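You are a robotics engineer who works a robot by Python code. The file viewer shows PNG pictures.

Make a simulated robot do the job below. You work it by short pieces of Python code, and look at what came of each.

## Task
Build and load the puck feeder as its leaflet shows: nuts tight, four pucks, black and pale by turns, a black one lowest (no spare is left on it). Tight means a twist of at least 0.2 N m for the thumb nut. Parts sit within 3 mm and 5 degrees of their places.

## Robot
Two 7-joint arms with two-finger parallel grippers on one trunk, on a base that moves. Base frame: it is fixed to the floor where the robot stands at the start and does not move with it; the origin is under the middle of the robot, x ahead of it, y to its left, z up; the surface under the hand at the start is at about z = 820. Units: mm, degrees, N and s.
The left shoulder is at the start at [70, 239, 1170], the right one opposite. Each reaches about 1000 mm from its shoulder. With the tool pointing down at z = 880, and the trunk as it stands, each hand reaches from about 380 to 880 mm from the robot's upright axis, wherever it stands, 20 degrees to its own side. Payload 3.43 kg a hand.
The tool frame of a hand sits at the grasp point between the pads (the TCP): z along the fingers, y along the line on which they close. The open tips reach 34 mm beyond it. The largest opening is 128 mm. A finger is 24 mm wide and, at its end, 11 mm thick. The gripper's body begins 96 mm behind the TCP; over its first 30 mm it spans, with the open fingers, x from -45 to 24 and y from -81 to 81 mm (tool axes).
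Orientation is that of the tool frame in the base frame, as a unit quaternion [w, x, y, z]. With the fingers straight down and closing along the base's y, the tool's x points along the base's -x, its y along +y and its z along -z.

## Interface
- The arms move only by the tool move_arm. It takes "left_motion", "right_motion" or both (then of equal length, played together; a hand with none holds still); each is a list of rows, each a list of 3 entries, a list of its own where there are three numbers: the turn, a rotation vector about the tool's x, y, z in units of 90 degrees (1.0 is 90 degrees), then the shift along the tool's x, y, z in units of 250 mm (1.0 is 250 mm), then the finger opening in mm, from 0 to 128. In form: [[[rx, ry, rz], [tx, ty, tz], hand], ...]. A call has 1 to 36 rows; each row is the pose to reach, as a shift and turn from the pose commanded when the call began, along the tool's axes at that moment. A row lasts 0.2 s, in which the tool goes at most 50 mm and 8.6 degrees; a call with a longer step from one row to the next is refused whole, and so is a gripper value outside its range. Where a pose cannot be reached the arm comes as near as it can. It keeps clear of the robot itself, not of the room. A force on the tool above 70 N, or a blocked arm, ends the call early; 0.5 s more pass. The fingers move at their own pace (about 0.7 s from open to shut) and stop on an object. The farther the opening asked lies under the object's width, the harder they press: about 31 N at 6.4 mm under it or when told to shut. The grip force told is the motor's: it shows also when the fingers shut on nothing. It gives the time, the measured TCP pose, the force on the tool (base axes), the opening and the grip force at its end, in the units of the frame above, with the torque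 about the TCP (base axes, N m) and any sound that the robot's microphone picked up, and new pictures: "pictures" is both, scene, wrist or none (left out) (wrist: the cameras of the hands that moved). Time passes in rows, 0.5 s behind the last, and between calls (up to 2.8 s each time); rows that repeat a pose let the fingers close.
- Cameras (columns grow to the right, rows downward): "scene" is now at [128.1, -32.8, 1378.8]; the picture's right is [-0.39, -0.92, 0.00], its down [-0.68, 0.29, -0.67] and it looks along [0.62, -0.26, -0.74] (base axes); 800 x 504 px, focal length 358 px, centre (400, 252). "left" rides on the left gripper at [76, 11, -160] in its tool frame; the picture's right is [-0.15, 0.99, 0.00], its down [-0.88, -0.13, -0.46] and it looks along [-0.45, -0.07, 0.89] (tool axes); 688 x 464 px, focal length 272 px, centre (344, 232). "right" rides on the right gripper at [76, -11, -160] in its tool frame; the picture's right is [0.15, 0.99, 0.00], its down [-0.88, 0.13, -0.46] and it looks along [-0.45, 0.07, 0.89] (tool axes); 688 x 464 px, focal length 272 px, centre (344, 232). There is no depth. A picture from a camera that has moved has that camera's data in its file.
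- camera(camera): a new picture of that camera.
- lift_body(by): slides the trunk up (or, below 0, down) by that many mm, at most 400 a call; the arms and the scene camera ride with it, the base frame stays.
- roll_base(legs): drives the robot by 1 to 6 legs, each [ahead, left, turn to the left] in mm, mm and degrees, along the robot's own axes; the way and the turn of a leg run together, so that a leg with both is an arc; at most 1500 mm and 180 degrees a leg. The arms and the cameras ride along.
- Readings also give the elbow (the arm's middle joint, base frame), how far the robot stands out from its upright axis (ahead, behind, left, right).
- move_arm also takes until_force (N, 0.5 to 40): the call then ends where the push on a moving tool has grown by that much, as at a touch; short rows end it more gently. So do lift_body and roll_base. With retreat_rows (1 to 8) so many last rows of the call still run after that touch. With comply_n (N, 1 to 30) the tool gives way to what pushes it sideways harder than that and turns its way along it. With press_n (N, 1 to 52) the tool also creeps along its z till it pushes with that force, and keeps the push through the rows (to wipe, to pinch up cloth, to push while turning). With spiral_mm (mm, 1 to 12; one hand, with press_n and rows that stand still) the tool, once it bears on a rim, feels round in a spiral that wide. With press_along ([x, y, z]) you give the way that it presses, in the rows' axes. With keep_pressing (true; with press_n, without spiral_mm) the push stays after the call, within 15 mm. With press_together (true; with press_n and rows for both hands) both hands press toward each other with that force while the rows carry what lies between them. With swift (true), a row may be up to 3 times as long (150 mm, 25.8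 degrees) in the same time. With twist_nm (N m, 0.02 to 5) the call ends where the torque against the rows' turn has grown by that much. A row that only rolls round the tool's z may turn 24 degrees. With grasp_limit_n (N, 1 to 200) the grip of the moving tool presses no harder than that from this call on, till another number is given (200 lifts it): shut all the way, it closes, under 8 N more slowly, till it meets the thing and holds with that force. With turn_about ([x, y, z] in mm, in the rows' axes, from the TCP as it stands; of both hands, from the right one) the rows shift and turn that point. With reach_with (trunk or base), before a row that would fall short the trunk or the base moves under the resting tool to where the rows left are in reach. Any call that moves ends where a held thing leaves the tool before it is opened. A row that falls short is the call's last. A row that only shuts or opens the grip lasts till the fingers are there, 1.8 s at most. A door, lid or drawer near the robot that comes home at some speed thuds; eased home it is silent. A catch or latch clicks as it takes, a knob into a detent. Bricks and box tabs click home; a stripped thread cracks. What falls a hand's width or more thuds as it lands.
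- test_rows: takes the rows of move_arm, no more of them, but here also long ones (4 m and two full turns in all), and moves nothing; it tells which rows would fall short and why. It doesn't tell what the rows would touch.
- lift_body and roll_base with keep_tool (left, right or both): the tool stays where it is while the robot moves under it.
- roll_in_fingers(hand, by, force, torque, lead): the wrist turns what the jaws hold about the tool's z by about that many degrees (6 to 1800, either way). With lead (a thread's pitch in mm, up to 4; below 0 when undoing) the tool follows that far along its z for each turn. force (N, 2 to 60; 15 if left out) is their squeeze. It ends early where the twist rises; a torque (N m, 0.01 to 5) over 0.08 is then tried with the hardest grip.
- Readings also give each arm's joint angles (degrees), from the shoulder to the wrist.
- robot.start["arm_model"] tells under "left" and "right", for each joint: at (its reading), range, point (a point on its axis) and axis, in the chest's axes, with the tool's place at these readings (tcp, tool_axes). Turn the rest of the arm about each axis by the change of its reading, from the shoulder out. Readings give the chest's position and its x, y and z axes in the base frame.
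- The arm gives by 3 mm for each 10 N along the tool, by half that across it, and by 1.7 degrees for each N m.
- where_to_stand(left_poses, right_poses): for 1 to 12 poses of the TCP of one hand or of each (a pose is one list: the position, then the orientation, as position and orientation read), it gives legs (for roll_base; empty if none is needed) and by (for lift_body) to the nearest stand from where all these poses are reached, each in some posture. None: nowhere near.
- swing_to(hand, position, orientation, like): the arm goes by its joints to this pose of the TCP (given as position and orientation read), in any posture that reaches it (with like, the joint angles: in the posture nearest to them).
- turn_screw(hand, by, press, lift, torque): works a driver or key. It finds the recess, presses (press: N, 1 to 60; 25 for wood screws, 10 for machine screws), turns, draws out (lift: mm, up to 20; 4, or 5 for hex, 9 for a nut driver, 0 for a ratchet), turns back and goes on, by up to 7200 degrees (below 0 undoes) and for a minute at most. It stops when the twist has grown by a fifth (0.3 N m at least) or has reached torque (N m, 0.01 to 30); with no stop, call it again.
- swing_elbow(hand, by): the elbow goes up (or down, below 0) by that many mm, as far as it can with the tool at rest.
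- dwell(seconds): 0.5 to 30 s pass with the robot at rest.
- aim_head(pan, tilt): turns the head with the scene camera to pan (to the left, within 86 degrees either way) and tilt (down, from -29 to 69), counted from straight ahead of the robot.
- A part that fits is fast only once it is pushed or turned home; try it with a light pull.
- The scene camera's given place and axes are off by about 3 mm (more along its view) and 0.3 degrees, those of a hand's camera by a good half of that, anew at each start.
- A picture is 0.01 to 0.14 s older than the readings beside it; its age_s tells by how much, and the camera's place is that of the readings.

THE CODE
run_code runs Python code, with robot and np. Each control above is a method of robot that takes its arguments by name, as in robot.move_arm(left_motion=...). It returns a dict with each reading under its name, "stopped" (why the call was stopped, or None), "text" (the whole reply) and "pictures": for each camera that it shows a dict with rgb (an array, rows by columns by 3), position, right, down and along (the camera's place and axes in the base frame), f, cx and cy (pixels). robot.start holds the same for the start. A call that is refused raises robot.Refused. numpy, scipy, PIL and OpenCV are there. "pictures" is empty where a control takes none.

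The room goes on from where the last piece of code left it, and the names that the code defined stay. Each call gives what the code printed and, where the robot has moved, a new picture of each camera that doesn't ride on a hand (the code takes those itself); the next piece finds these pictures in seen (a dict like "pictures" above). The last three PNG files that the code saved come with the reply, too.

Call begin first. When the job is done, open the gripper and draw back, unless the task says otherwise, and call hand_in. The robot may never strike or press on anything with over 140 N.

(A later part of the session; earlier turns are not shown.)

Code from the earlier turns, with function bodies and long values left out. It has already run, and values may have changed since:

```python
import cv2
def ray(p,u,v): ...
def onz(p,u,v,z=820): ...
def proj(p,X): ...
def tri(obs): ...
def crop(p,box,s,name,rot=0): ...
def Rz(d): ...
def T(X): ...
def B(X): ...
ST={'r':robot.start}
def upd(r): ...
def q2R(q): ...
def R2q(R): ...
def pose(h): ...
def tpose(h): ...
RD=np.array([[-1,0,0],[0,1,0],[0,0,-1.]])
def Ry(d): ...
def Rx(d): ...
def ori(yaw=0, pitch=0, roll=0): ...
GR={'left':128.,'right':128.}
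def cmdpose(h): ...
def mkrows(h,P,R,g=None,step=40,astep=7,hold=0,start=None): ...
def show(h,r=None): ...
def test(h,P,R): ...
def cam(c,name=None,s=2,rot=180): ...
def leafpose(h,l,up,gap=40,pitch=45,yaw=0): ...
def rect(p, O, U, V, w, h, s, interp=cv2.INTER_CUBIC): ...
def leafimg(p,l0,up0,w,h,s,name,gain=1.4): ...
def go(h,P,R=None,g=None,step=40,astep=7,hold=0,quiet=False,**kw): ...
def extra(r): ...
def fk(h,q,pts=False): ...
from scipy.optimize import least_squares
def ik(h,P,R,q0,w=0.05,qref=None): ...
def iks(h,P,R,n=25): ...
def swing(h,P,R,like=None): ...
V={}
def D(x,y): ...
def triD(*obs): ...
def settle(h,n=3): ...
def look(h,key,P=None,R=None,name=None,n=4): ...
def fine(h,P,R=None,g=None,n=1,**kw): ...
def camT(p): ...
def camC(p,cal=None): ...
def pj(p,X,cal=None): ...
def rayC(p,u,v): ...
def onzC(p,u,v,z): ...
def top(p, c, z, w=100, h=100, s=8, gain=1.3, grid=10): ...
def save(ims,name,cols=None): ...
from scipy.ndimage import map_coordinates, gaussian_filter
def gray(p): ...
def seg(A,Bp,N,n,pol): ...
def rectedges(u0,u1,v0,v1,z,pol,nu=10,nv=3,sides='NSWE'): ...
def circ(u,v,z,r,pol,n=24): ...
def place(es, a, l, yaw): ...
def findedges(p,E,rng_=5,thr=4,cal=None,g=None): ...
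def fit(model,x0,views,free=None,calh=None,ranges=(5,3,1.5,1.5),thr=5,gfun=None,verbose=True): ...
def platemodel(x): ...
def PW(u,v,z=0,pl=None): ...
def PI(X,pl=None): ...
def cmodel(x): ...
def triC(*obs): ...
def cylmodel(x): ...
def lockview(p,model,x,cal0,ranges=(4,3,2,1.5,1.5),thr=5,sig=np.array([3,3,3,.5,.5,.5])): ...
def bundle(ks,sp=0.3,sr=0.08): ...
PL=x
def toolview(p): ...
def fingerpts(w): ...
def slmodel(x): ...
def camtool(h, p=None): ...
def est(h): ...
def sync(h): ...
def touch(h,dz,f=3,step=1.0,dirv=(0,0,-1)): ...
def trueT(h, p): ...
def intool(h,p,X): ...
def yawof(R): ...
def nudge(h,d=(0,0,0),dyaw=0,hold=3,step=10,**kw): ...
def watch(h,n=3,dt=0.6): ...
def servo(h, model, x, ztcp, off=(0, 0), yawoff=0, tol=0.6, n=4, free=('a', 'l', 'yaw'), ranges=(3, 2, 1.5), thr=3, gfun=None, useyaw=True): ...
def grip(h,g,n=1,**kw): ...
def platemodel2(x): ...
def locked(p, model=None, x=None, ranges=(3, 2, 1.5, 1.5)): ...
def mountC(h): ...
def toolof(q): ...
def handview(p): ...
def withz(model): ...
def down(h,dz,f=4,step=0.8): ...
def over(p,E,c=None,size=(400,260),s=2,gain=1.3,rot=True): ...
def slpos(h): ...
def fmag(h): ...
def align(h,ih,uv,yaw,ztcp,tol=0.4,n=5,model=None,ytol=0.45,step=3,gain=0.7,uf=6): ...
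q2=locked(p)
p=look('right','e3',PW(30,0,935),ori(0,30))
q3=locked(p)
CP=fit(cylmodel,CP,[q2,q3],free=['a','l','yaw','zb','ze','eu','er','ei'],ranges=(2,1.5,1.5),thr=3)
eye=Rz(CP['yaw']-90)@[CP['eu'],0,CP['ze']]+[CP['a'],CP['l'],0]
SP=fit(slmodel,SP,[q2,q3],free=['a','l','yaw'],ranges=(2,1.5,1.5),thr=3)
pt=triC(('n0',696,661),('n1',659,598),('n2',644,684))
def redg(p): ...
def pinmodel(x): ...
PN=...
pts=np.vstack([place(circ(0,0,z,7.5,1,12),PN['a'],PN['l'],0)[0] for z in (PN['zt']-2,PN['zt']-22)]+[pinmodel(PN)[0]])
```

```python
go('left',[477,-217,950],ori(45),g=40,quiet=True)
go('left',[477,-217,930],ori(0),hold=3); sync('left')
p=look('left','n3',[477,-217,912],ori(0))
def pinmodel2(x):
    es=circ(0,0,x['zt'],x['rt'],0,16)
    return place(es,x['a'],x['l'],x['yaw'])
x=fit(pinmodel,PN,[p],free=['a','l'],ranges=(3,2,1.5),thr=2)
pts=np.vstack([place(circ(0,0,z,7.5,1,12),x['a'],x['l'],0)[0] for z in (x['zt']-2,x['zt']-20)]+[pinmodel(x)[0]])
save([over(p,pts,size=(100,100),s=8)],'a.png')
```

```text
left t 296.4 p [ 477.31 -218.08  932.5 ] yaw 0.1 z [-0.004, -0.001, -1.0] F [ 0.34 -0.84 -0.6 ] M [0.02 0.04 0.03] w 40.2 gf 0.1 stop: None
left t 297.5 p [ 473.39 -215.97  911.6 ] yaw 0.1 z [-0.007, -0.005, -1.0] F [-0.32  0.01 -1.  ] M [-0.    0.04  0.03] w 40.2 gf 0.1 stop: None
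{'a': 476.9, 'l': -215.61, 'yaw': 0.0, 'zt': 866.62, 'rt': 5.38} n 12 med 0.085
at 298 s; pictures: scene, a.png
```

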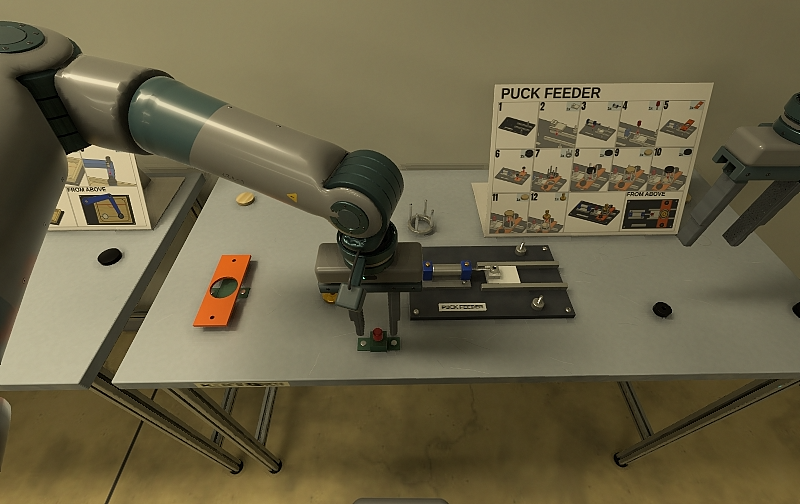

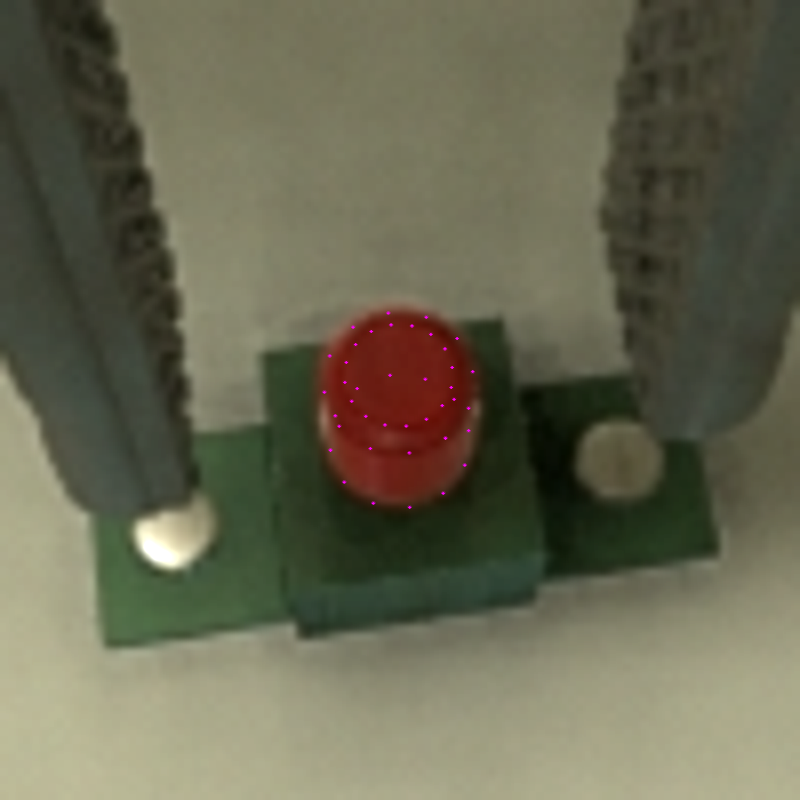

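```python
import inspect
def fit(model,x0,views,free=None,calh=None,ranges=(5,3,1.5,1.5),thr=5,gfun=None,verbose=True):
    x=dict(x0); free=list(free or x)
    two=len(inspect.signature(model).parameters)==2
    M=(lambda xx,p:model(xx,p)) if two else (lambda xx,p:model(xx))
    gs=[gfun(p) if gfun else None for p in views]
    for rg in ranges:
        obs=[findedges(p,M(x,p),rg,thr,None,g) for p,g in zip(views,gs)]
        def f(z):
            xx=dict(x); xx.update(zip(free,z))
            r=[((pj(p,M(xx,p)[0])-q)*n).sum(1)[ok] for p,(q,n,ok) in zip(views,obs)]
            r.append((z-np.array([x0[k] for k in free]))*0.02)
            return np.concatenate(r)
        s=least_squares(f,np.array([x[k] for k in free],float),loss='cauchy',f_scale=0.3 if rg<3 else 0.7)
        x.update(zip(free,s.x))
    if verbose: print({k:round(float(v),2) for k,v in x.items() if k in free},'n',len(s.fun)-len(free),'med',round(float(np.median(np.abs(s.fun))),3))
    x['_n']=len(s.fun)-len(free)
    return x
def arcs(x,p,zt,zb,r,pol,n=14,span=80):
    o=camC(p)[0]; a0=np.arctan2(x['l']-o[1],x['a']-o[0]); out=[]
    for z,ac in ((zt,a0),(zb,a0+np.pi)):
        a=ac+np.radians(np.linspace(-span,span,n)); N=np.c_[np.cos(a),np.sin(a),0*a]
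        out.append((np.array([x['a'],x['l'],z+x.get('dz',0)])+r*N,np.c_[-np.sin(a),np.cos(a),0*a],N,np.full(n,pol)))
    return out
def cat(es): return tuple(np.concatenate([e[i] for e in es]) for i in range(4))
def pinsil(x,p): return cat(arcs(x,p,x['zt'],x['zb'],x['r'],1))
def redg(p):
    a=p['rgb'].astype(float); return gaussian_filter(a[...,0]-a[...,1],0.5)
PN=fit(pinsil,dict(a=477,l=-216,yaw=0,zt=864.6,zb=847,r=7.5),[V[k] for k in ('n1','n2','n3')],free=['a','l','zt','zb','r'],ranges=(3,2,1.5),gfun=redg)
def servo(h,model,x,ztcp,off=(0,0),yawoff=0,tol=0.6,n=4,free=('a','l','yaw'),ranges=(3,2,1.5),thr=3,gfun=None,useyaw=True,step=4):
    for k in range(n):
        p=cam(h); p['hand']=h; V['t']=p
        x=fit(model,x,[p],free=list(free),ranges=ranges,thr=thr,gfun=gfun,verbose=False)
        P,R=camtool(h,p)
        tgt=Rz(x['yaw']-90)@np.array([off[0],off[1],0])+[x['a'],x['l'],ztcp]
        d=tgt-P; dy=((x['yaw']+yawoff-yawof(R))+180)%360-180 if useyaw else 0
        print('servo',np.round([x['a'],x['l'],x['yaw']],2),'d',d,'dyaw %.2f'%dy,'tilt',np.round(R[:2,2],3).tolist(),'n',x['_n'],'w',ST['r'][h+'_width'])
        rot=abs(dy)>0.5 or np.abs(R[:2,2]).max()>0.006
        if np.abs(d[:2]).max()<tol and abs(d[2])<max(tol,0.9) and not rot: break
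        if k==n-1: break
        if fmag(h)>6: print('FORCE'); break
        Pc,Rc=cmdpose(h); d=np.where(np.abs(d)<2,d*0.7,d)
        r=go(h,Pc+d,ori(yawof(R)+dy)@R.T@Rc if rot else Rc,step=step,hold=2,quiet=True,until_force=6)
        if r['stopped']: sync(h); show(h); break
    return x
PN=servo('left',pinsil,PN,884,free=('a','l'),gfun=redg,useyaw=False,tol=0.6,n=5)
save([over(V['t'],pinsil(PN,V['t']),size=(100,100),s=6)],'a.png')
```

```text
{'a': 477.02, 'l': -215.88, 'zt': 864.33, 'zb': 847.09, 'r': 7.42} n 83 med 0.191
servo [ 477.27 -215.29    0.  ] d [  2.31   0.89 -28.23] dyaw 0.00 tilt [-0.001, -0.005] n 28 w 40.2
servo [ 475.03 -216.41    0.  ] d [-3.13  0.08  1.52] dyaw 0.00 tilt [-0.002, -0.005] n 28 w 40.2
servo [ 476.38 -215.78    0.  ] d [ 0.66 -0.06  1.09] dyaw 0.00 tilt [0.001, -0.003] n 28 w 40.2
servo [ 476.57 -216.4     0.  ] d [-0.38 -0.46 -0.2 ] dyaw 0.00 tilt [-0.001, -0.005] n 28 w 40.2
at 301 s; pictures: scene, a.png
```

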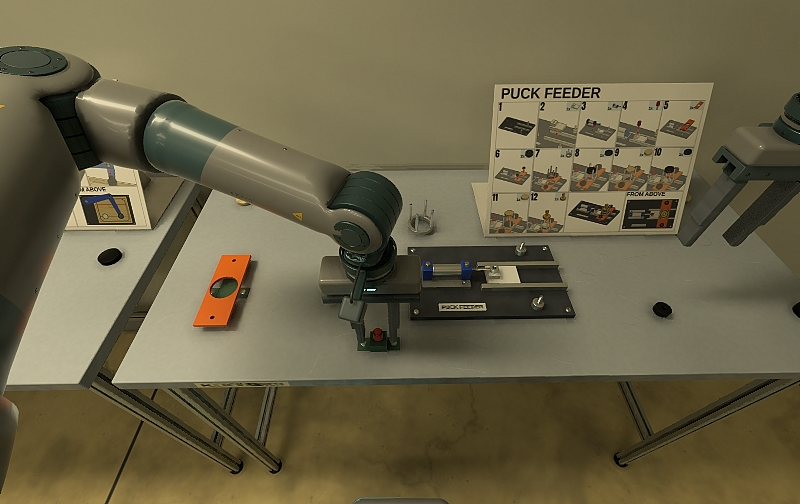

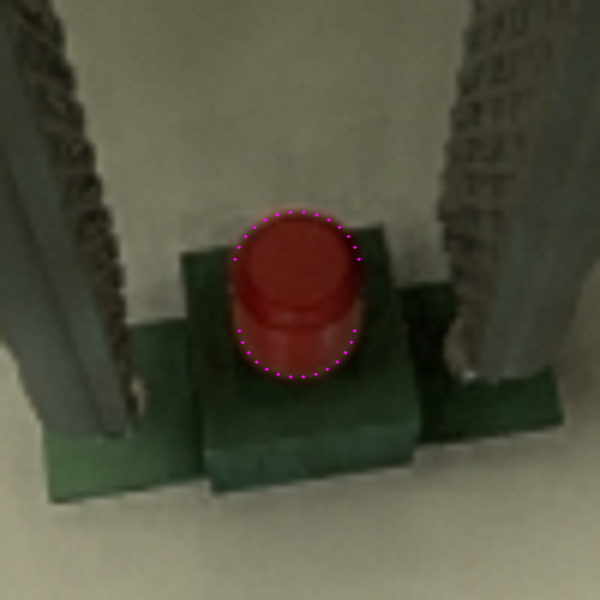

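```python
grip('left',0,6,grasp_limit_n=20)
Pg,Rg=est('left'); print(Pg)
p=look('left','t')
IH0=fit(pinsil,dict(PN,a=0,l=0,dz=-Pg[2]),[handview(p)],free=['a','l'],ranges=(3,2,1.5),gfun=redg)
r=nudge('left',[0,0,32],step=2,hold=1,until_force=8)
if not r['stopped']:
    nudge('left',[0,0,45],step=20,hold=2)
p2=look('left','t')
IH=fit(pinsil,IH0,[handview(p2)],free=['a','l'],ranges=(3,2,1.5),gfun=redg)
save([over(handview(q),pinsil(IH0,handview(q)),size=(80,80),s=7) for q in (p,p2)],'a.png')
```

```text
left t 303.7 p [ 475.62 -214.3   883.7 ] yaw -0.1 z [-0.008, -0.003, -1.0] F [-0.   -1.46  0.1 ] M [-0.01 -0.   -0.01] w 14.8 gf 18.9 stop: None
[ 476.32 -215.46  883.98]
left t 303.7 p [ 475.62 -214.3   883.7 ] yaw -0.1 z [-0.008, -0.003, -1.0] F [-0.   -1.46  0.1 ] M [-0.01 -0.   -0.01] w 14.8 gf 18.9 stop: None
{'a': -0.11, 'l': 0.49} n 26 med 0.256
left t 307.3 p [ 474.57 -215.73  916.5 ] yaw -0.1 z [-0.008, -0.003, -1.0] F [ 0.66 -0.13 -0.3 ] M [-0.01 -0.   -0.01] w 14.8 gf 19.0 stop: None
left t 308.5 p [ 476.12 -215.71  961.8 ] yaw -0.1 z [-0.008, -0.003, -1.0] F [-0.66  0.13 -0.7 ] M [ 0.02  0.01 -0.03] w 14.8 gf 18.6 stop: None
left t 308.5 p [ 476.12 -215.71  961.8 ] yaw -0.1 z [-0.008, -0.003, -1.0] F [-0.66  0.13 -0.7 ] M [ 0.02  0.01 -0.03] w 14.8 gf 18.6 stop: None
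{'a': 0.18, 'l': 0.44} n 27 med 0.184
at 308 s; pictures: scene, a.png
```

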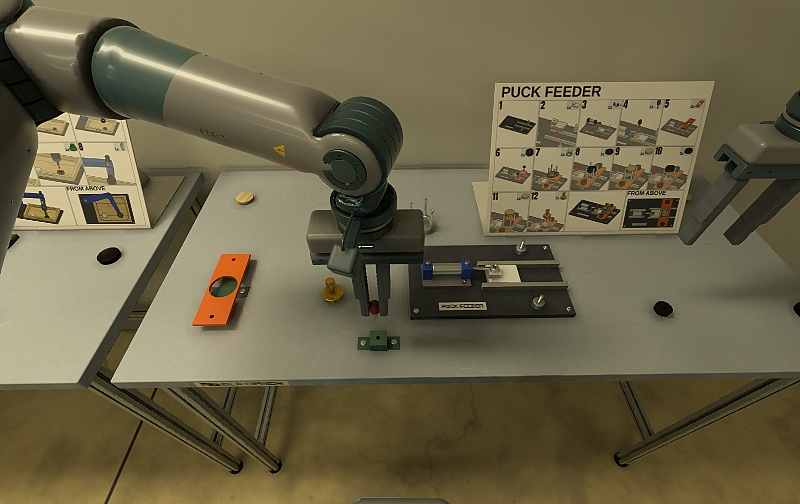

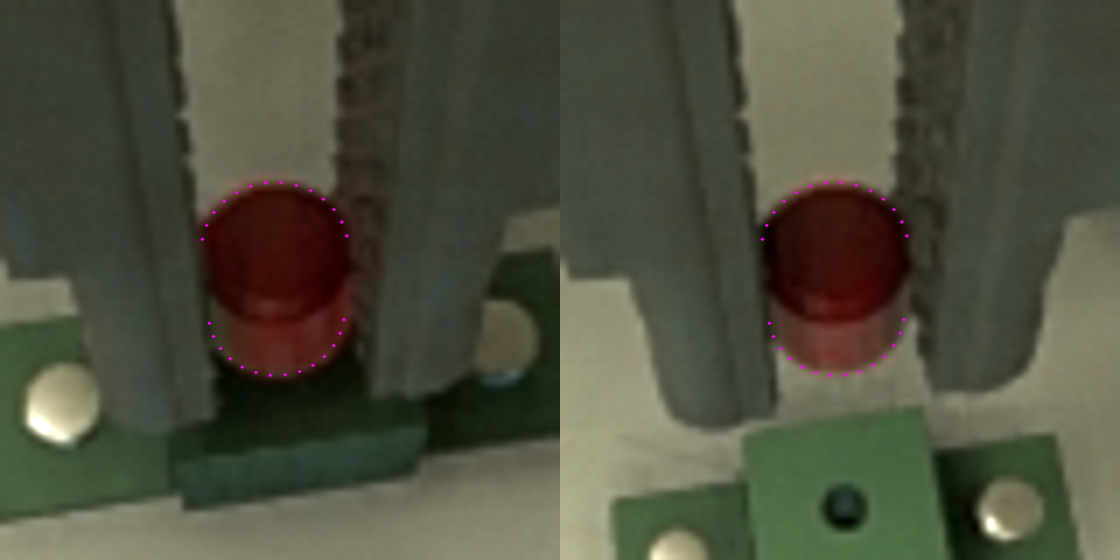

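```python
go('left',PW(24.5,0,950),ori(0.5),hold=2); sync('left')
go('left',PW(24.5,0,935),ori(0.5),step=8,hold=2)
sync('right'); 
go('right',[600,-640,980],ori(90,30),g=110,quiet=True)
p=look('right','o1',[605,-540,930],ori(90,55),'a.png')
crop(p,(294,130,394,260),8,'b.png',180)
```

```text
left t 310.8 p [ 609.56 -429.45  948.9 ] yaw 0.6 z [-0.008, -0.001, -1.0] F [ 0.15 -0.17 -0.3 ] M [-0.01 -0.    0.  ] w 14.8 gf 18.3 stop: None
left t 311.6 p [ 606.35 -428.39  934.6 ] yaw 0.6 z [-0.004, -0.003, -1.0] F [ 0.14  0.25 -0.3 ] M [-0.    0.01 -0.03] w 14.8 gf 19.3 stop: None
right t 316.5 p [ 605.03 -537.57  930.7 ] yaw 90.0 z [0.001, 0.817, -0.576] F [0.07 0.85 1.4 ] M [0.01 0.02 0.  ] w 109.5 gf 0.0 stop: None
at 317 s; pictures: scene, a.png, b.png
```

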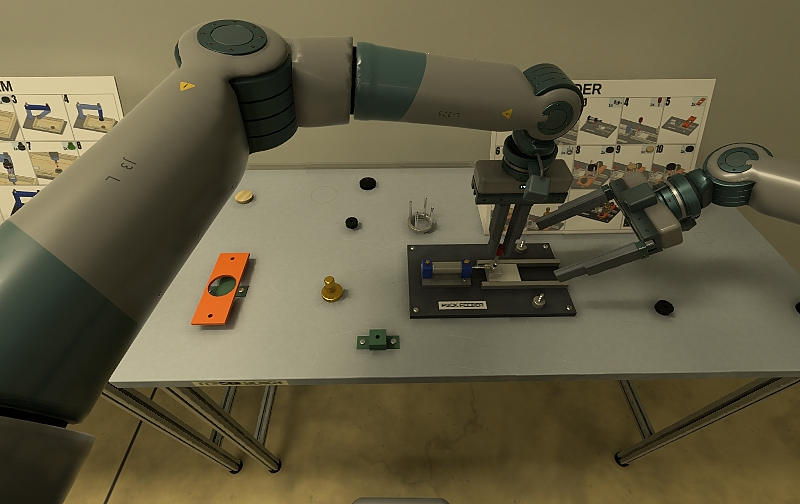

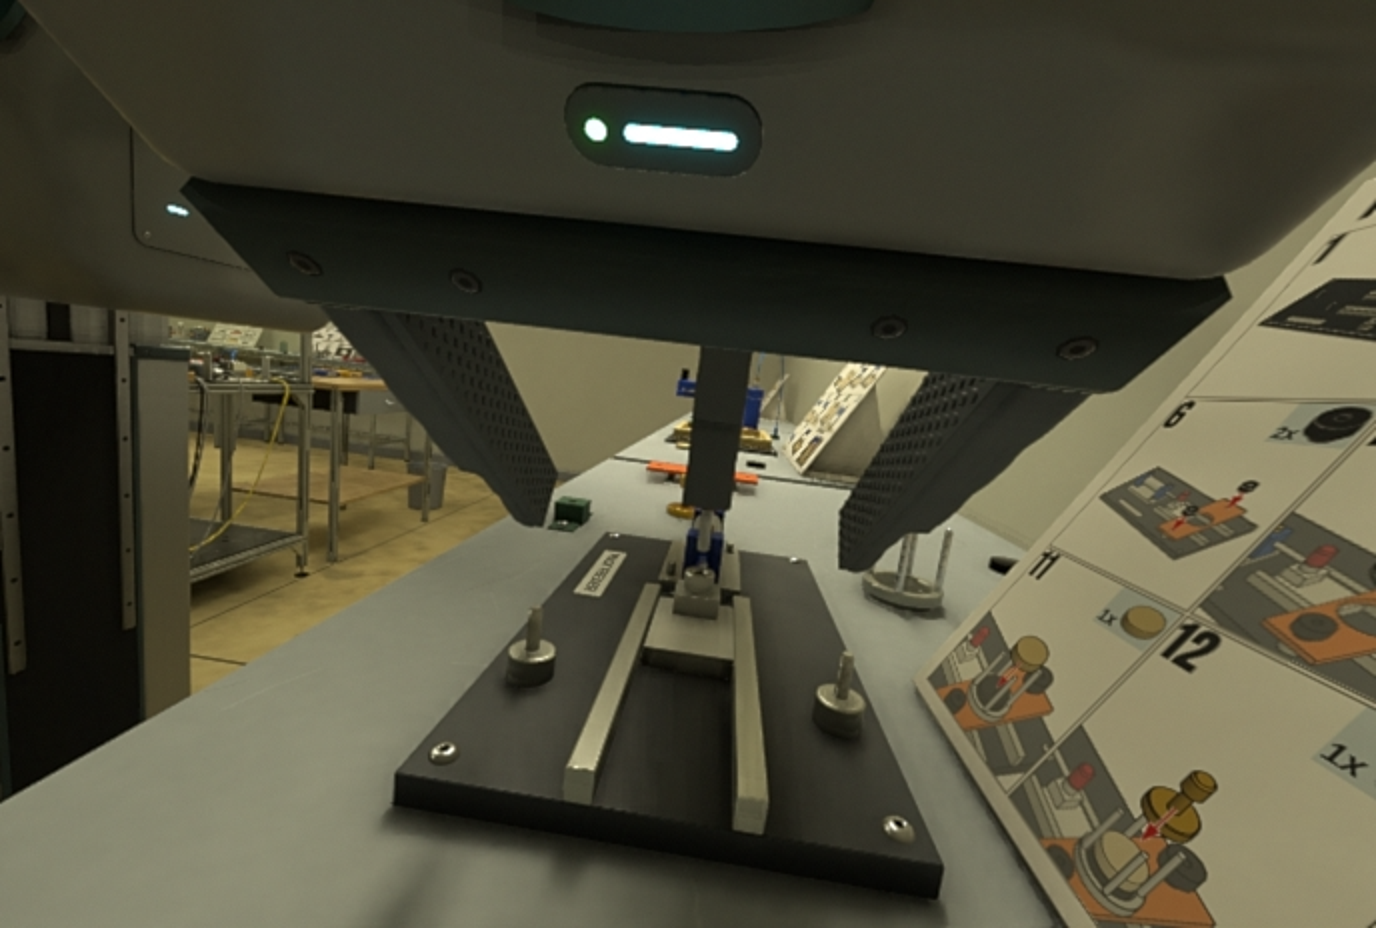

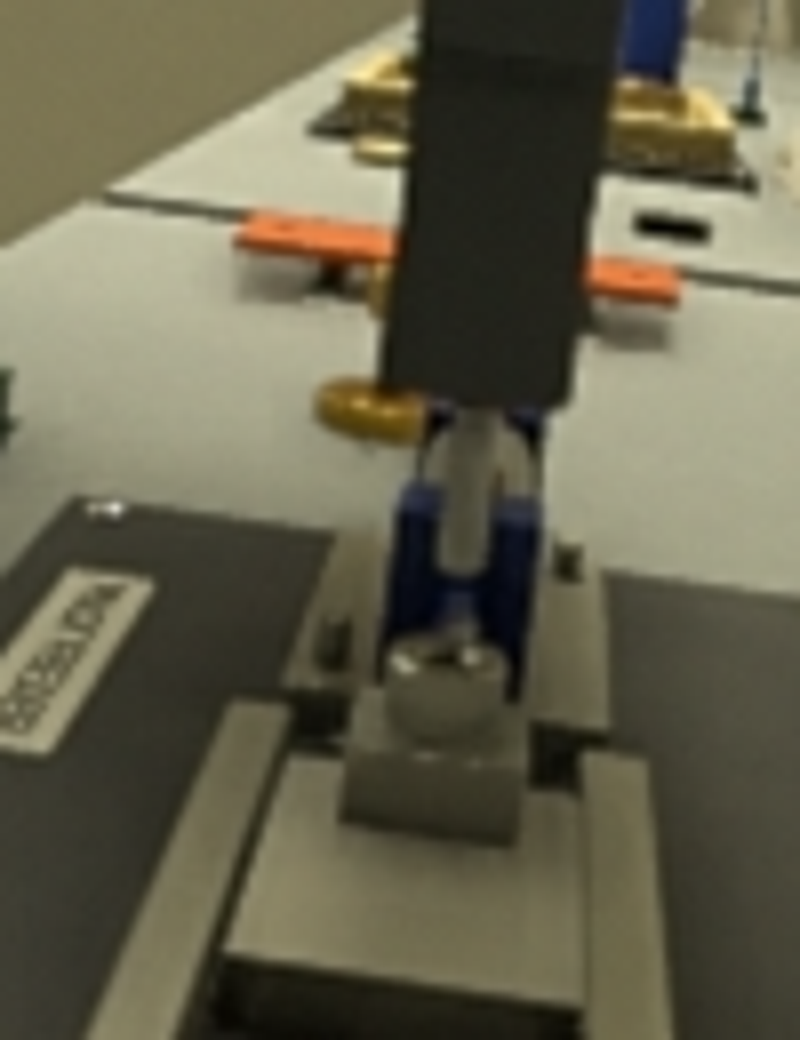

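```python
def onl(p,u,v,l):
    o,d=rayC(p,u,v); return o+d*(l-o[1])/d[1]
q=locked(V['o1']); print(q['nin'],q['dd'])
for n,(x,y) in dict(tip=(462,578),shaftTop=(479,415),eye=(447,653),fingL=(385,392),fingR=(572,410)).items():
    print(n,PI(onl(q,394-x/8,260-y/8,-429 if n[0]!='f' else -445)))
IH['below']=55
P,R=align('left',IH,(24.8,0.5),None,None,n=1)
def side(p,l,c,w,h,s=10,gain=1.5):
    # view onto the plane l=const; right = +a, up = z
    i,j=np.meshgrid(np.arange(int(w*s)),np.arange(int(h*s)))
    X=np.stack([c[0]-w/2+(i+.5)/s,np.full(i.shape,float(l)),c[1]+h/2-(j+.5)/s],-1)
    uv=pj(p,X)-0.5
    im=np.clip(cv2.remap(p['rgb'],uv[...,0].astype('f4'),uv[...,1].astype('f4'),cv2.INTER_CUBIC)*gain,0,255).astype('u1').copy()
    for z in np.arange(np.ceil((c[1]-h/2)/10)*10,c[1]+h/2,10):
        y=int((c[1]+h/2-z)*s); cv2.putText(im,'%d'%z,(2,y+4),0,0.4,(0,255,255),1)
        for k in (-10,0,10): cv2.circle(im,(int((w/2+k)*s),y),1,(255,0,255),-1)
    return im
save(side(q,-429,(PW(24.8,0.5)[0],880),50,80),'a.png')
```

```text
145 [ 0.44 -0.1  -1.33  0.03  0.01 -0.07]
tip [ 24.4    0.92 874.01]
shaftTop [ 24.4    0.35 896.68]
eye [ 24.4    0.22 863.27]
fingL [ 40.29 -11.65 901.62]
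fingR [ 40.5   12.03 902.63]
align part uv [23.54  0.28] z 935.51 dyaw 0.00 tilt [0.002, -0.0] n 156 F 1.4 w 14.8
at 317 s; pictures: a.png
```

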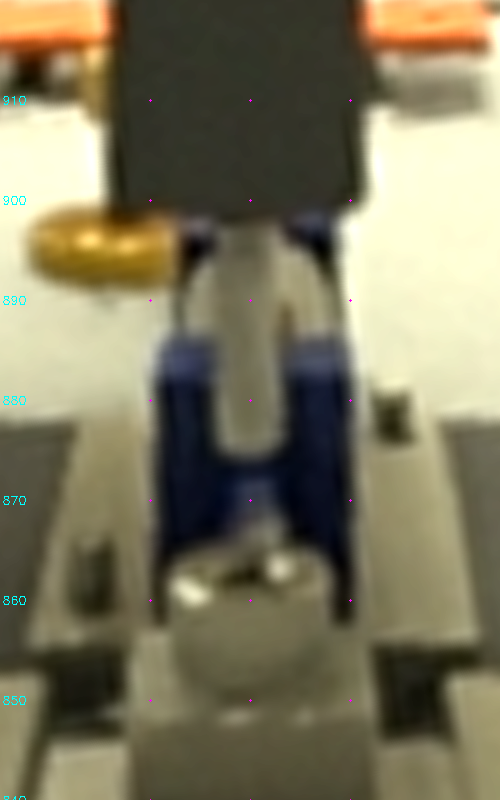

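```python
IH['l']=0.3;IH['a']=0.4
P,R=align('left',IH,(24.7,0.4),None,927.5,tol=0.45,n=6)
q=locked(look('right','o1')); a=side(q,-429,(PW(24.8,0.5)[0],870),50,60)
r=down('left',9,3,0.6)
P,R=align('left',IH,(24.7,0.4),None,None,n=1)
q=locked(look('right','o1')); b=side(q,-429,(PW(24.8,0.5)[0],870),50,60)
save([a,b],'a.png')
```

```text
align part uv [23.68  0.5 ] z 935.51 dyaw 0.00 tilt [0.002, -0.0] n 155 F 1.4 w 14.8
align part uv [23.86 -0.62] z 927.27 dyaw 0.00 tilt [0.003, -0.0] n 154 F 0.9 w 14.8
align part uv [24.92  0.42] z 927.08 dyaw 0.00 tilt [0.003, -0.001] n 154 F 0.9 w 14.8
right t 318.5 p [ 604.96 -537.7   930.4 ] yaw 90.0 z [0.001, 0.817, -0.576] F [-0.85  0.07 -1.6 ] M [0.02 0.02 0.02] w 109.5 gf 0.0 stop: None
left t 322.3 p [ 608.11 -429.45  918.9 ] yaw 0.6 z [-0.002, -0.0, -1.0] F [-1.03  0.33 -0.6 ] M [0.04 0.   0.04] w 14.8 gf 19.3 stop: None
align part uv [24.61  1.01] z 918.52 dyaw 0.00 tilt [0.003, 0.0] n 153 F 1.2 w 14.8
right t 322.3 p [ 604.96 -537.7   930.4 ] yaw 90.0 z [0.001, 0.817, -0.576] F [ 0.25 -0.87 -0.5 ] M [ 0.01  0.   -0.04] w 109.5 gf 0.1 stop: None
at 322 s; pictures: scene, a.png
```

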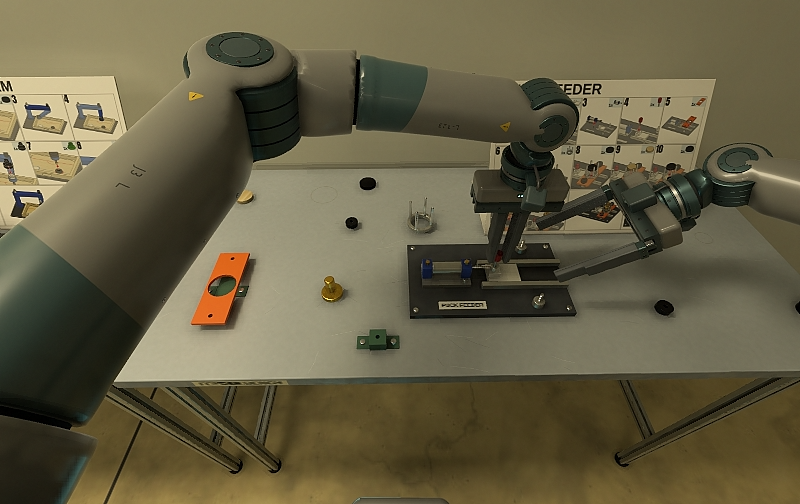

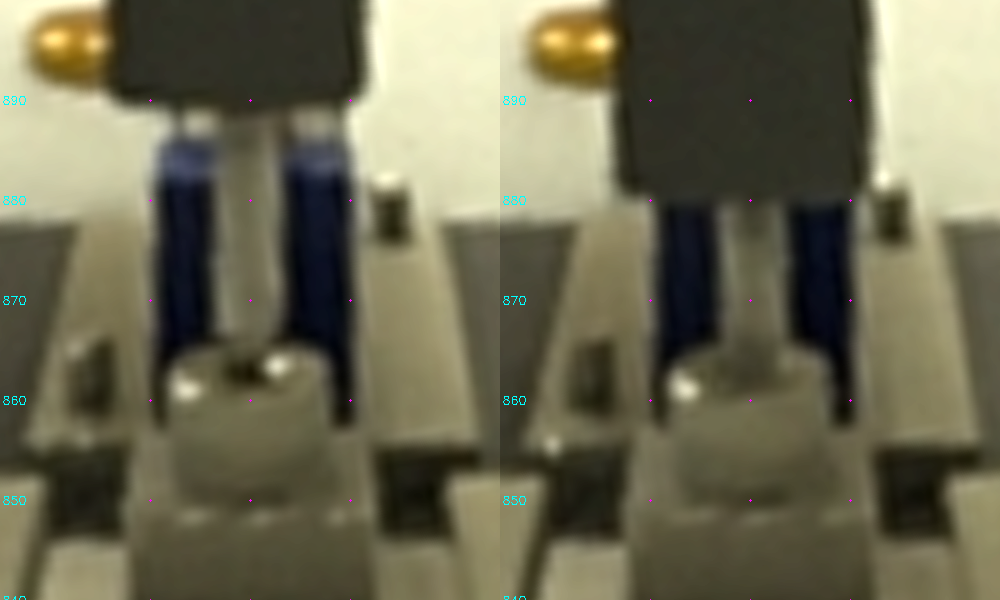

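```python
r=down('left',21,5,0.7)
P,R=align('left',IH,(24.7,0.4),None,None,n=1)
q=locked(look('right','o1')); b=side(q,-429,(PW(24.8,0.5)[0],870),50,60)
save([b,over(V['tq'],np.array([PW(24.7,0.4,863)]),size=(100,100),s=6)],'a.png')
```

```text
left t 329.0 p [ 608.27 -430.03  900.9 ] yaw 0.6 z [-0.002, -0.0, -1.0] F [-0.49  0.28  2.  ] M [ 0.04 -0.01 -0.04] w 14.8 gf 19.7 stop: stopped in row 31 (left hand): the force on the tool changed by as much as was asked; the commanded pose now lies on the row's line, as far along as the tool got
align part uv [24.81 -0.03] z 899.75 dyaw 0.00 tilt [0.003, 0.001] n 153 F 2.1 w 14.8
right t 329.0 p [ 604.93 -537.6   930.4 ] yaw 90.0 z [0.001, 0.817, -0.576] F [-0.54  0.06  0.2 ] M [ 0.04 -0.01  0.  ] w 109.5 gf 0.2 stop: stopped in row 31 (left hand): the force on the tool changed by as much as was asked; the commanded pose now lies on the row's line, as far along as the tool got
at 329 s; pictures: scene, a.png
```

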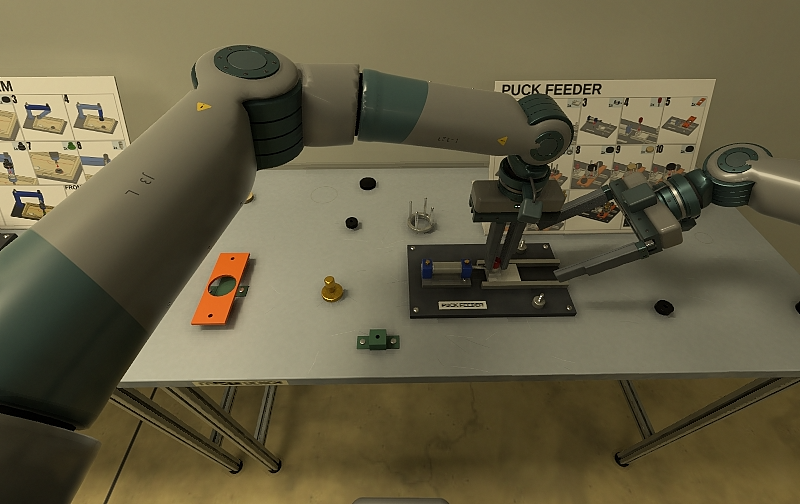

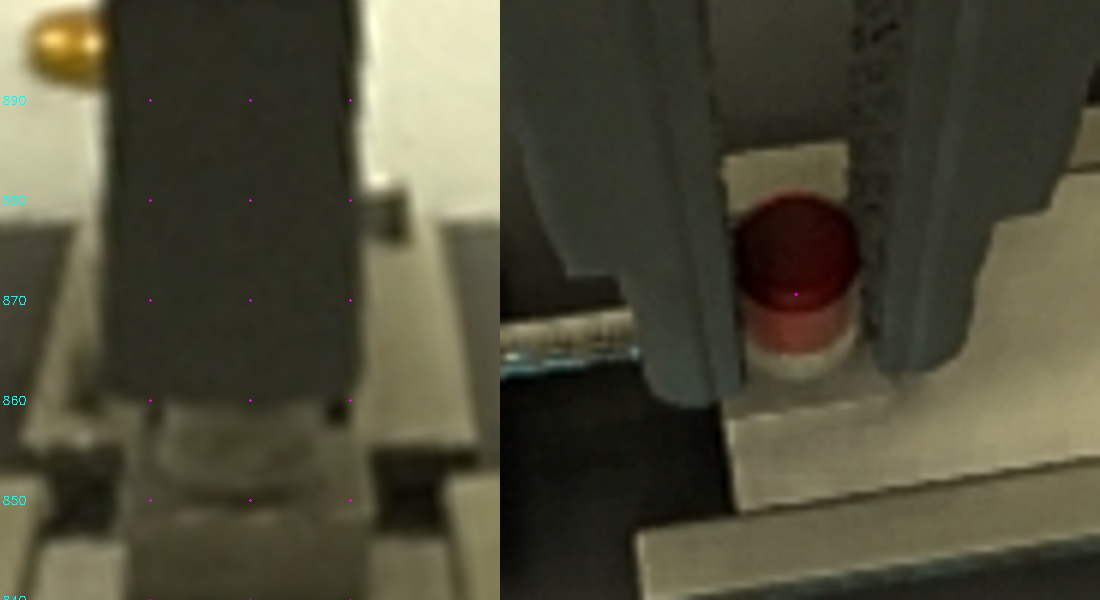

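```python
grip('left',28,3)
nudge('left',[0,0,30],step=6,hold=0,quiet=True)
nudge('left',[0,0,40],step=20,hold=0,quiet=True)
go('left',[600,-100,980],ori(0),g=100,quiet=True)
q=locked(look('right','o1')); save(side(q,-429,(PW(24.8,0.5)[0],865),60,60),'a.png')
go('right',[590,-640,990],ori(90,30),quiet=True)
go('right',[560,-720,1020],ori(0),quiet=True)
look('left','b0',[620,75,950],ori(0),'b.png')
look('left','b1',[590,95,950],ori(90))
look('left','b2',[590,75,925],ori(90,45),'c.png')
```

```text
left t 330.0 p [ 607.01 -428.51  900.  ] yaw 0.6 z [-0.002, -0.0, -1.0] F [ 0.03 -0.1  -0.8 ] M [ 0.03 -0.02  0.  ] w 27.7 gf 0.0 stop: None
right t 334.9 p [ 604.96 -537.7   930.6 ] yaw 90.0 z [0.001, 0.817, -0.576] F [ 0.08 -0.29 -0.5 ] M [ 0.02 -0.    0.  ] w 109.5 gf 0.0 stop: None
left t 341.9 p [621.49  75.26 948.7 ] yaw 0.1 z [0.001, -0.006, -1.0] F [ 1.13 -0.31 -0.1 ] M [ 0.01  0.   -0.02] w 99.8 gf 0.1 stop: None
left t 345.3 p [591.79  95.02 944.9 ] yaw 89.7 z [-0.004, 0.001, -1.0] F [ 0.49 -0.28  0.5 ] M [0.   0.   0.03] w 99.8 gf 0.1 stop: None
left t 348.3 p [591.87  74.16 922.1 ] yaw 89.7 z [0.002, 0.705, -0.709] F [ 0.29 -0.65  0.4 ] M [-0.02 -0.02  0.01] w 99.8 gf 0.0 stop: None
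at 348 s; pictures: scene, a.png, b.png, c.png
```

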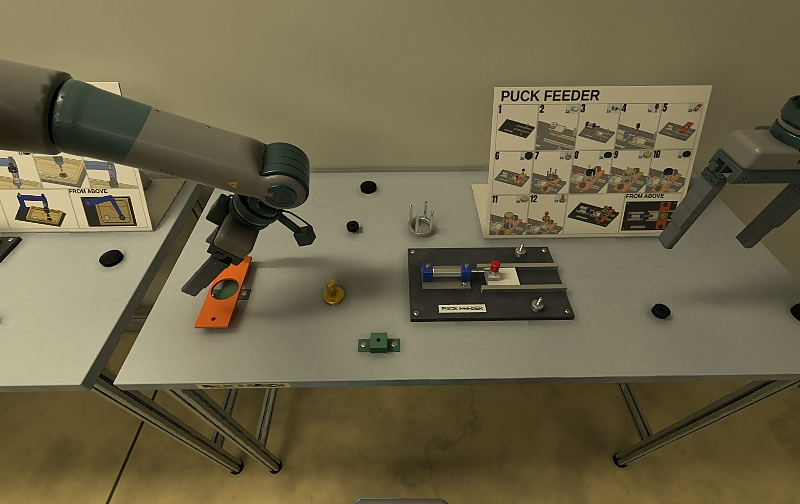

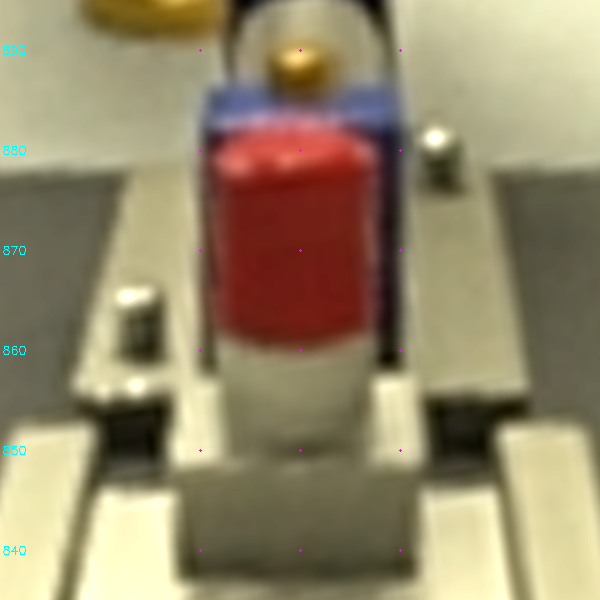

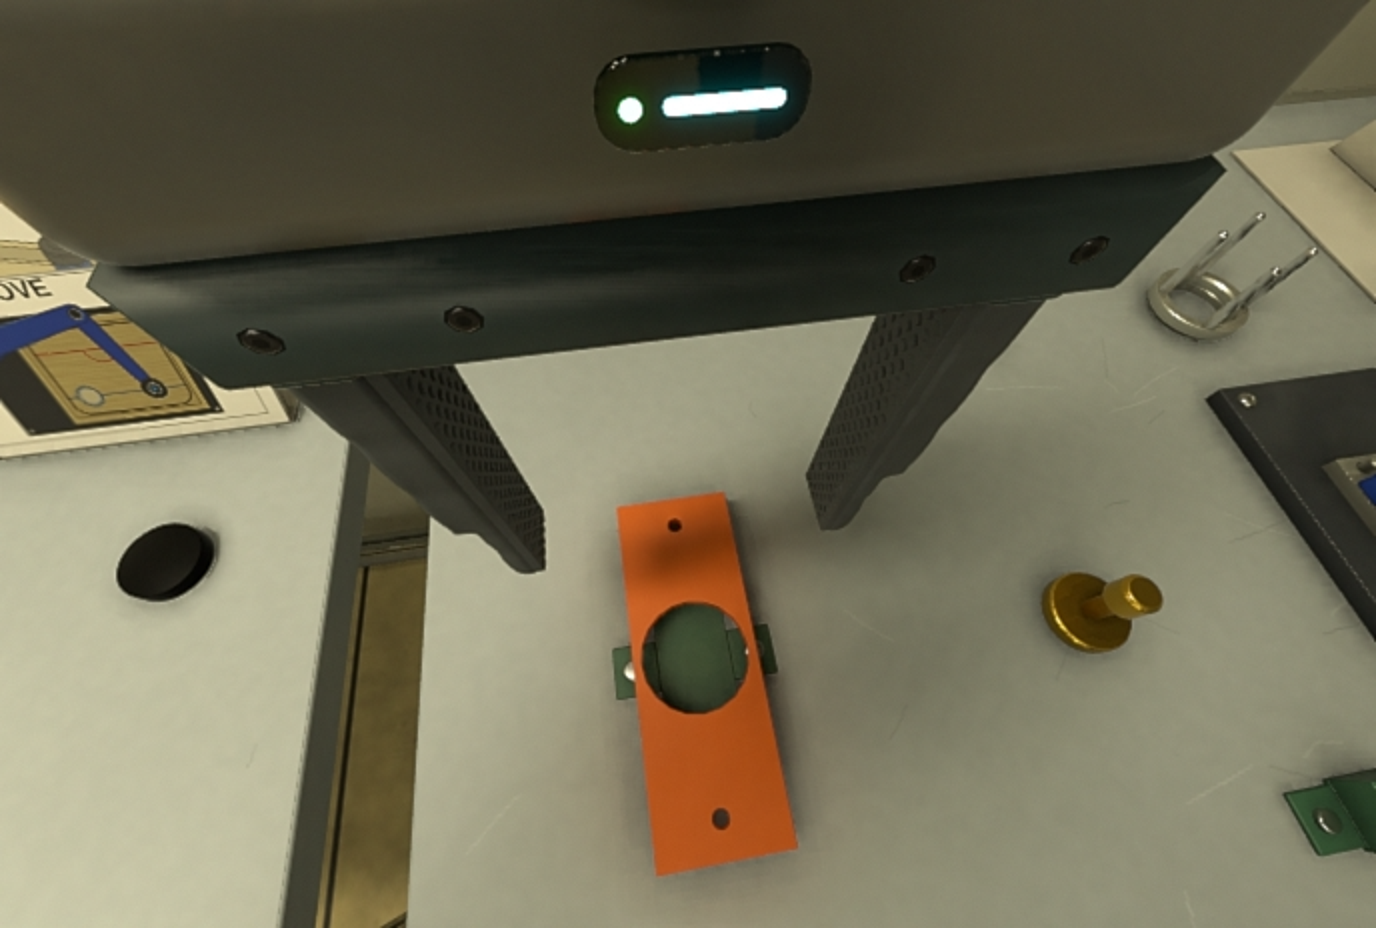

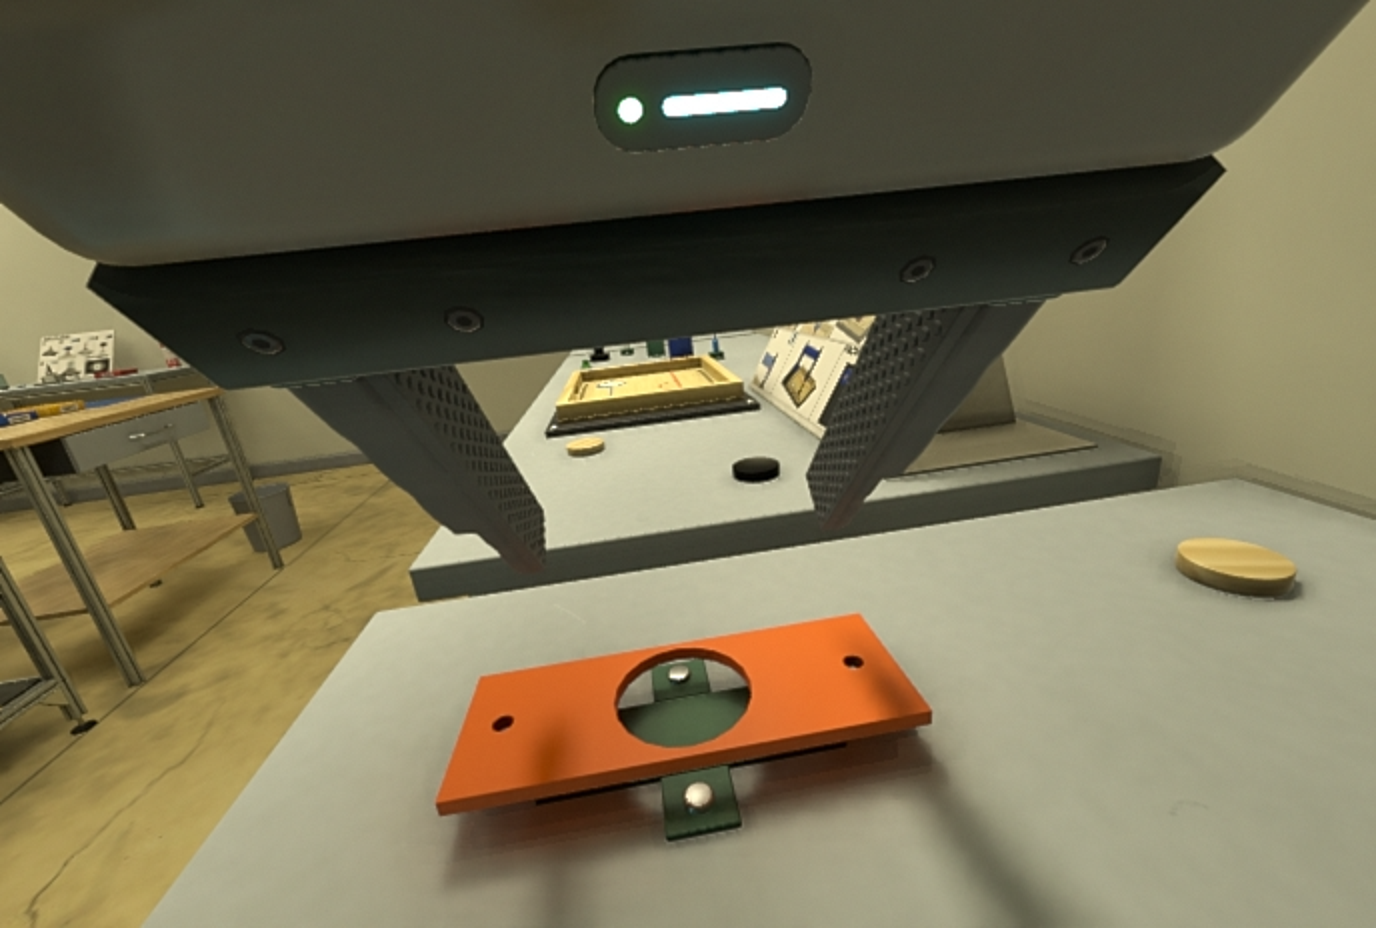

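```python
hA=triC(('b0',674,525),('b2',853,661));hB=triC(('b0',721,818),('b2',502,722));print(hA,hB,np.linalg.norm(hA[0]-hB[0]))
c1=triC(('b0',725,492),('b2',931,712));c2=triC(('b0',798,848),('b2',437,803));print(c1,c2)
print('bottom corner',onl(V['b2'],*D(931,723),c1[0][1]),onl(V['b2'],*D(439,815),c2[0][1]))
print('screw',triC(('b0',762,650),('b2',699,793)))
def orange(p):
    a=p['rgb'].astype(float); return gaussian_filter(a[...,0]-0.5*a[...,1]-0.5*a[...,2],0.5)
def brmodel(x):
    es=circ(0,x['hv'],x['zt'],x['hr'],-1,10)+circ(0,-x['hv'],x['zt'],x['hr'],-1,10)+circ(0,0,x['zt'],x['R'],-1,24)
    es+=rectedges(-x['w'],x['w'],-x['L'],x['L'],x['zt'],1,6,16)
    X,Tn,N,pol=place(es,x['a'],x['l'],x['yaw']); return X+[0,0,x.get('dz',0)],Tn,N,pol
m=(hA[0]+hB[0])/2; d=hA[0]-hB[0]
BR=fit(brmodel,dict(a=m[0],l=m[1],yaw=np.degrees(np.arctan2(d[1],d[0])),zt=m[2],hv=65.3,hr=3.5,R=25,w=29,L=82),[V[k] for k in ('b0','b1','b2')],ranges=(3,2,1.5,1.5),gfun=orange)
save([over(V[k],brmodel(BR),size=(260,220),s=3,gain=1) for k in ('b0','b2')],'a.png')
```

```text
(array([649.24,  76.18, 840.05]), 1.0) (array([518.48,  74.96, 840.56]), 0.8) 130.76412778196024
(array([663.67,  46.43, 840.15]), 0.93) (array([504.02,  46.  , 839.52]), 1.88)
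bottom corner [664.46  46.43 835.75] [504.61  46.   834.83]
screw (array([583.55,  42.3 , 828.43]), 2.44)
{'a': 584.74, 'l': 75.45, 'yaw': 0.5, 'zt': 839.93, 'hv': 65.37, 'hr': 3.2, 'R': 24.85, 'w': 29.11, 'L': 80.28} n 236 med 0.164
at 348 s; pictures: a.png
```

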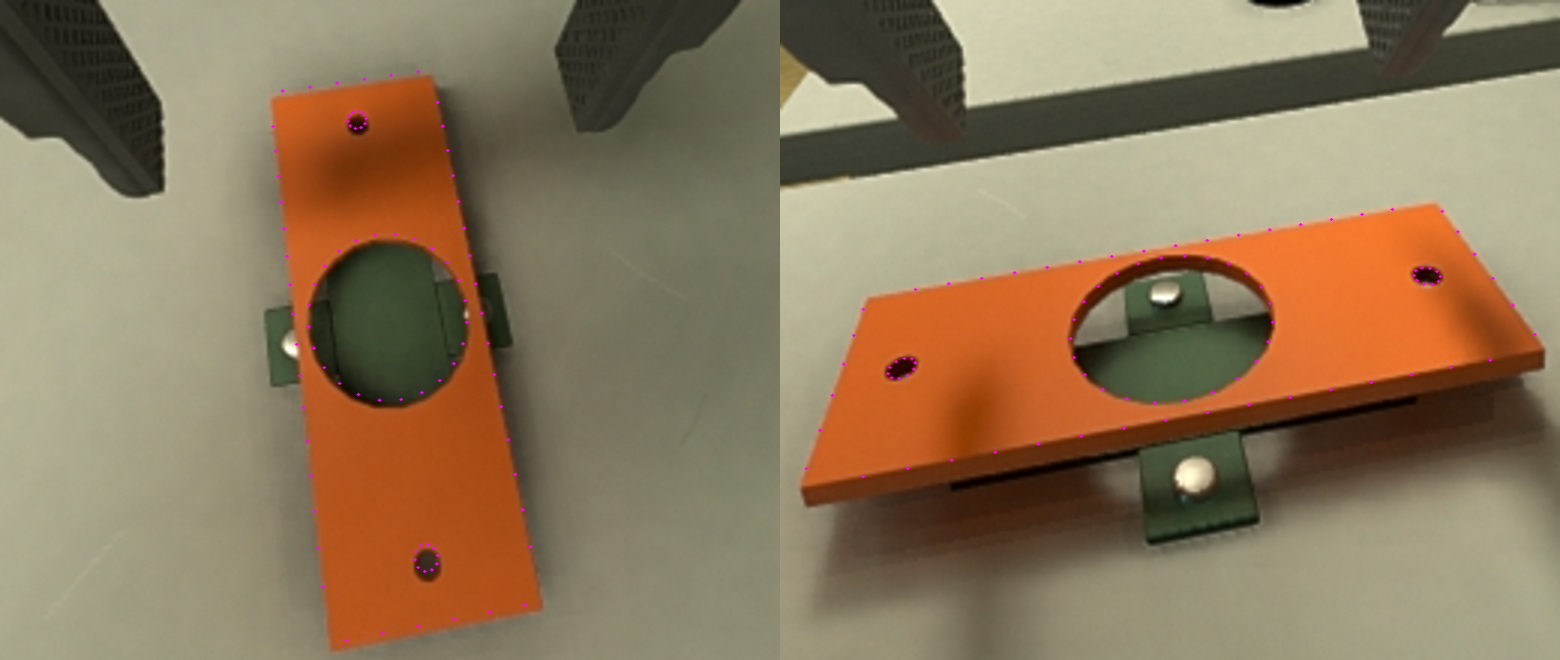

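```python
go('left',[585,75,930],ori(0.5),g=76,hold=2,quiet=True); sync('left')
go('left',[585,75,895],ori(0.5),hold=2,step=12)
BR=servo('left',brmodel,BR,880,gfun=orange,tol=1.2,n=2)
BR=servo('left',brmodel,BR,868,gfun=orange,tol=0.6,n=5)
pa=V['t']
save([over(pa,brmodel(BR),size=(200,260),s=3,gain=1)],'a.png')
```

```text
left t 353.4 p [585.03  73.36 895.5 ] yaw 0.4 z [-0.004, -0.001, -1.0] F [-0.51 -0.04  0.2 ] M [-0.02  0.   -0.01] w 75.9 gf 0.0 stop: None
servo [583.14  75.48   0.53] d [ -1.27   2.08 -15.48] dyaw 0.12 tilt [-0.001, 0.001] n 84 w 75.9
servo [584.12  75.02   0.59] d [-1.46 -0.2   0.94] dyaw 0.10 tilt [-0.002, 0.001] n 83 w 75.9
servo [584.11  75.02   0.59] d [ -1.47  -0.21 -11.06] dyaw 0.10 tilt [-0.002, 0.001] n 83 w 75.9
servo [582.74  76.01   0.51] d [-0.73 -0.89  0.66] dyaw 0.11 tilt [-0.001, 0.003] n 81 w 75.9
servo [584.    75.76   0.53] d [ 0.87  0.37 -0.9 ] dyaw 0.11 tilt [-0.0, 0.002] n 82 w 75.9
servo [584.6   74.56   0.51] d [-0.13 -0.46 -0.81] dyaw 0.09 tilt [-0.0, 0.001] n 83 w 75.9
at 358 s; pictures: scene, a.png
```

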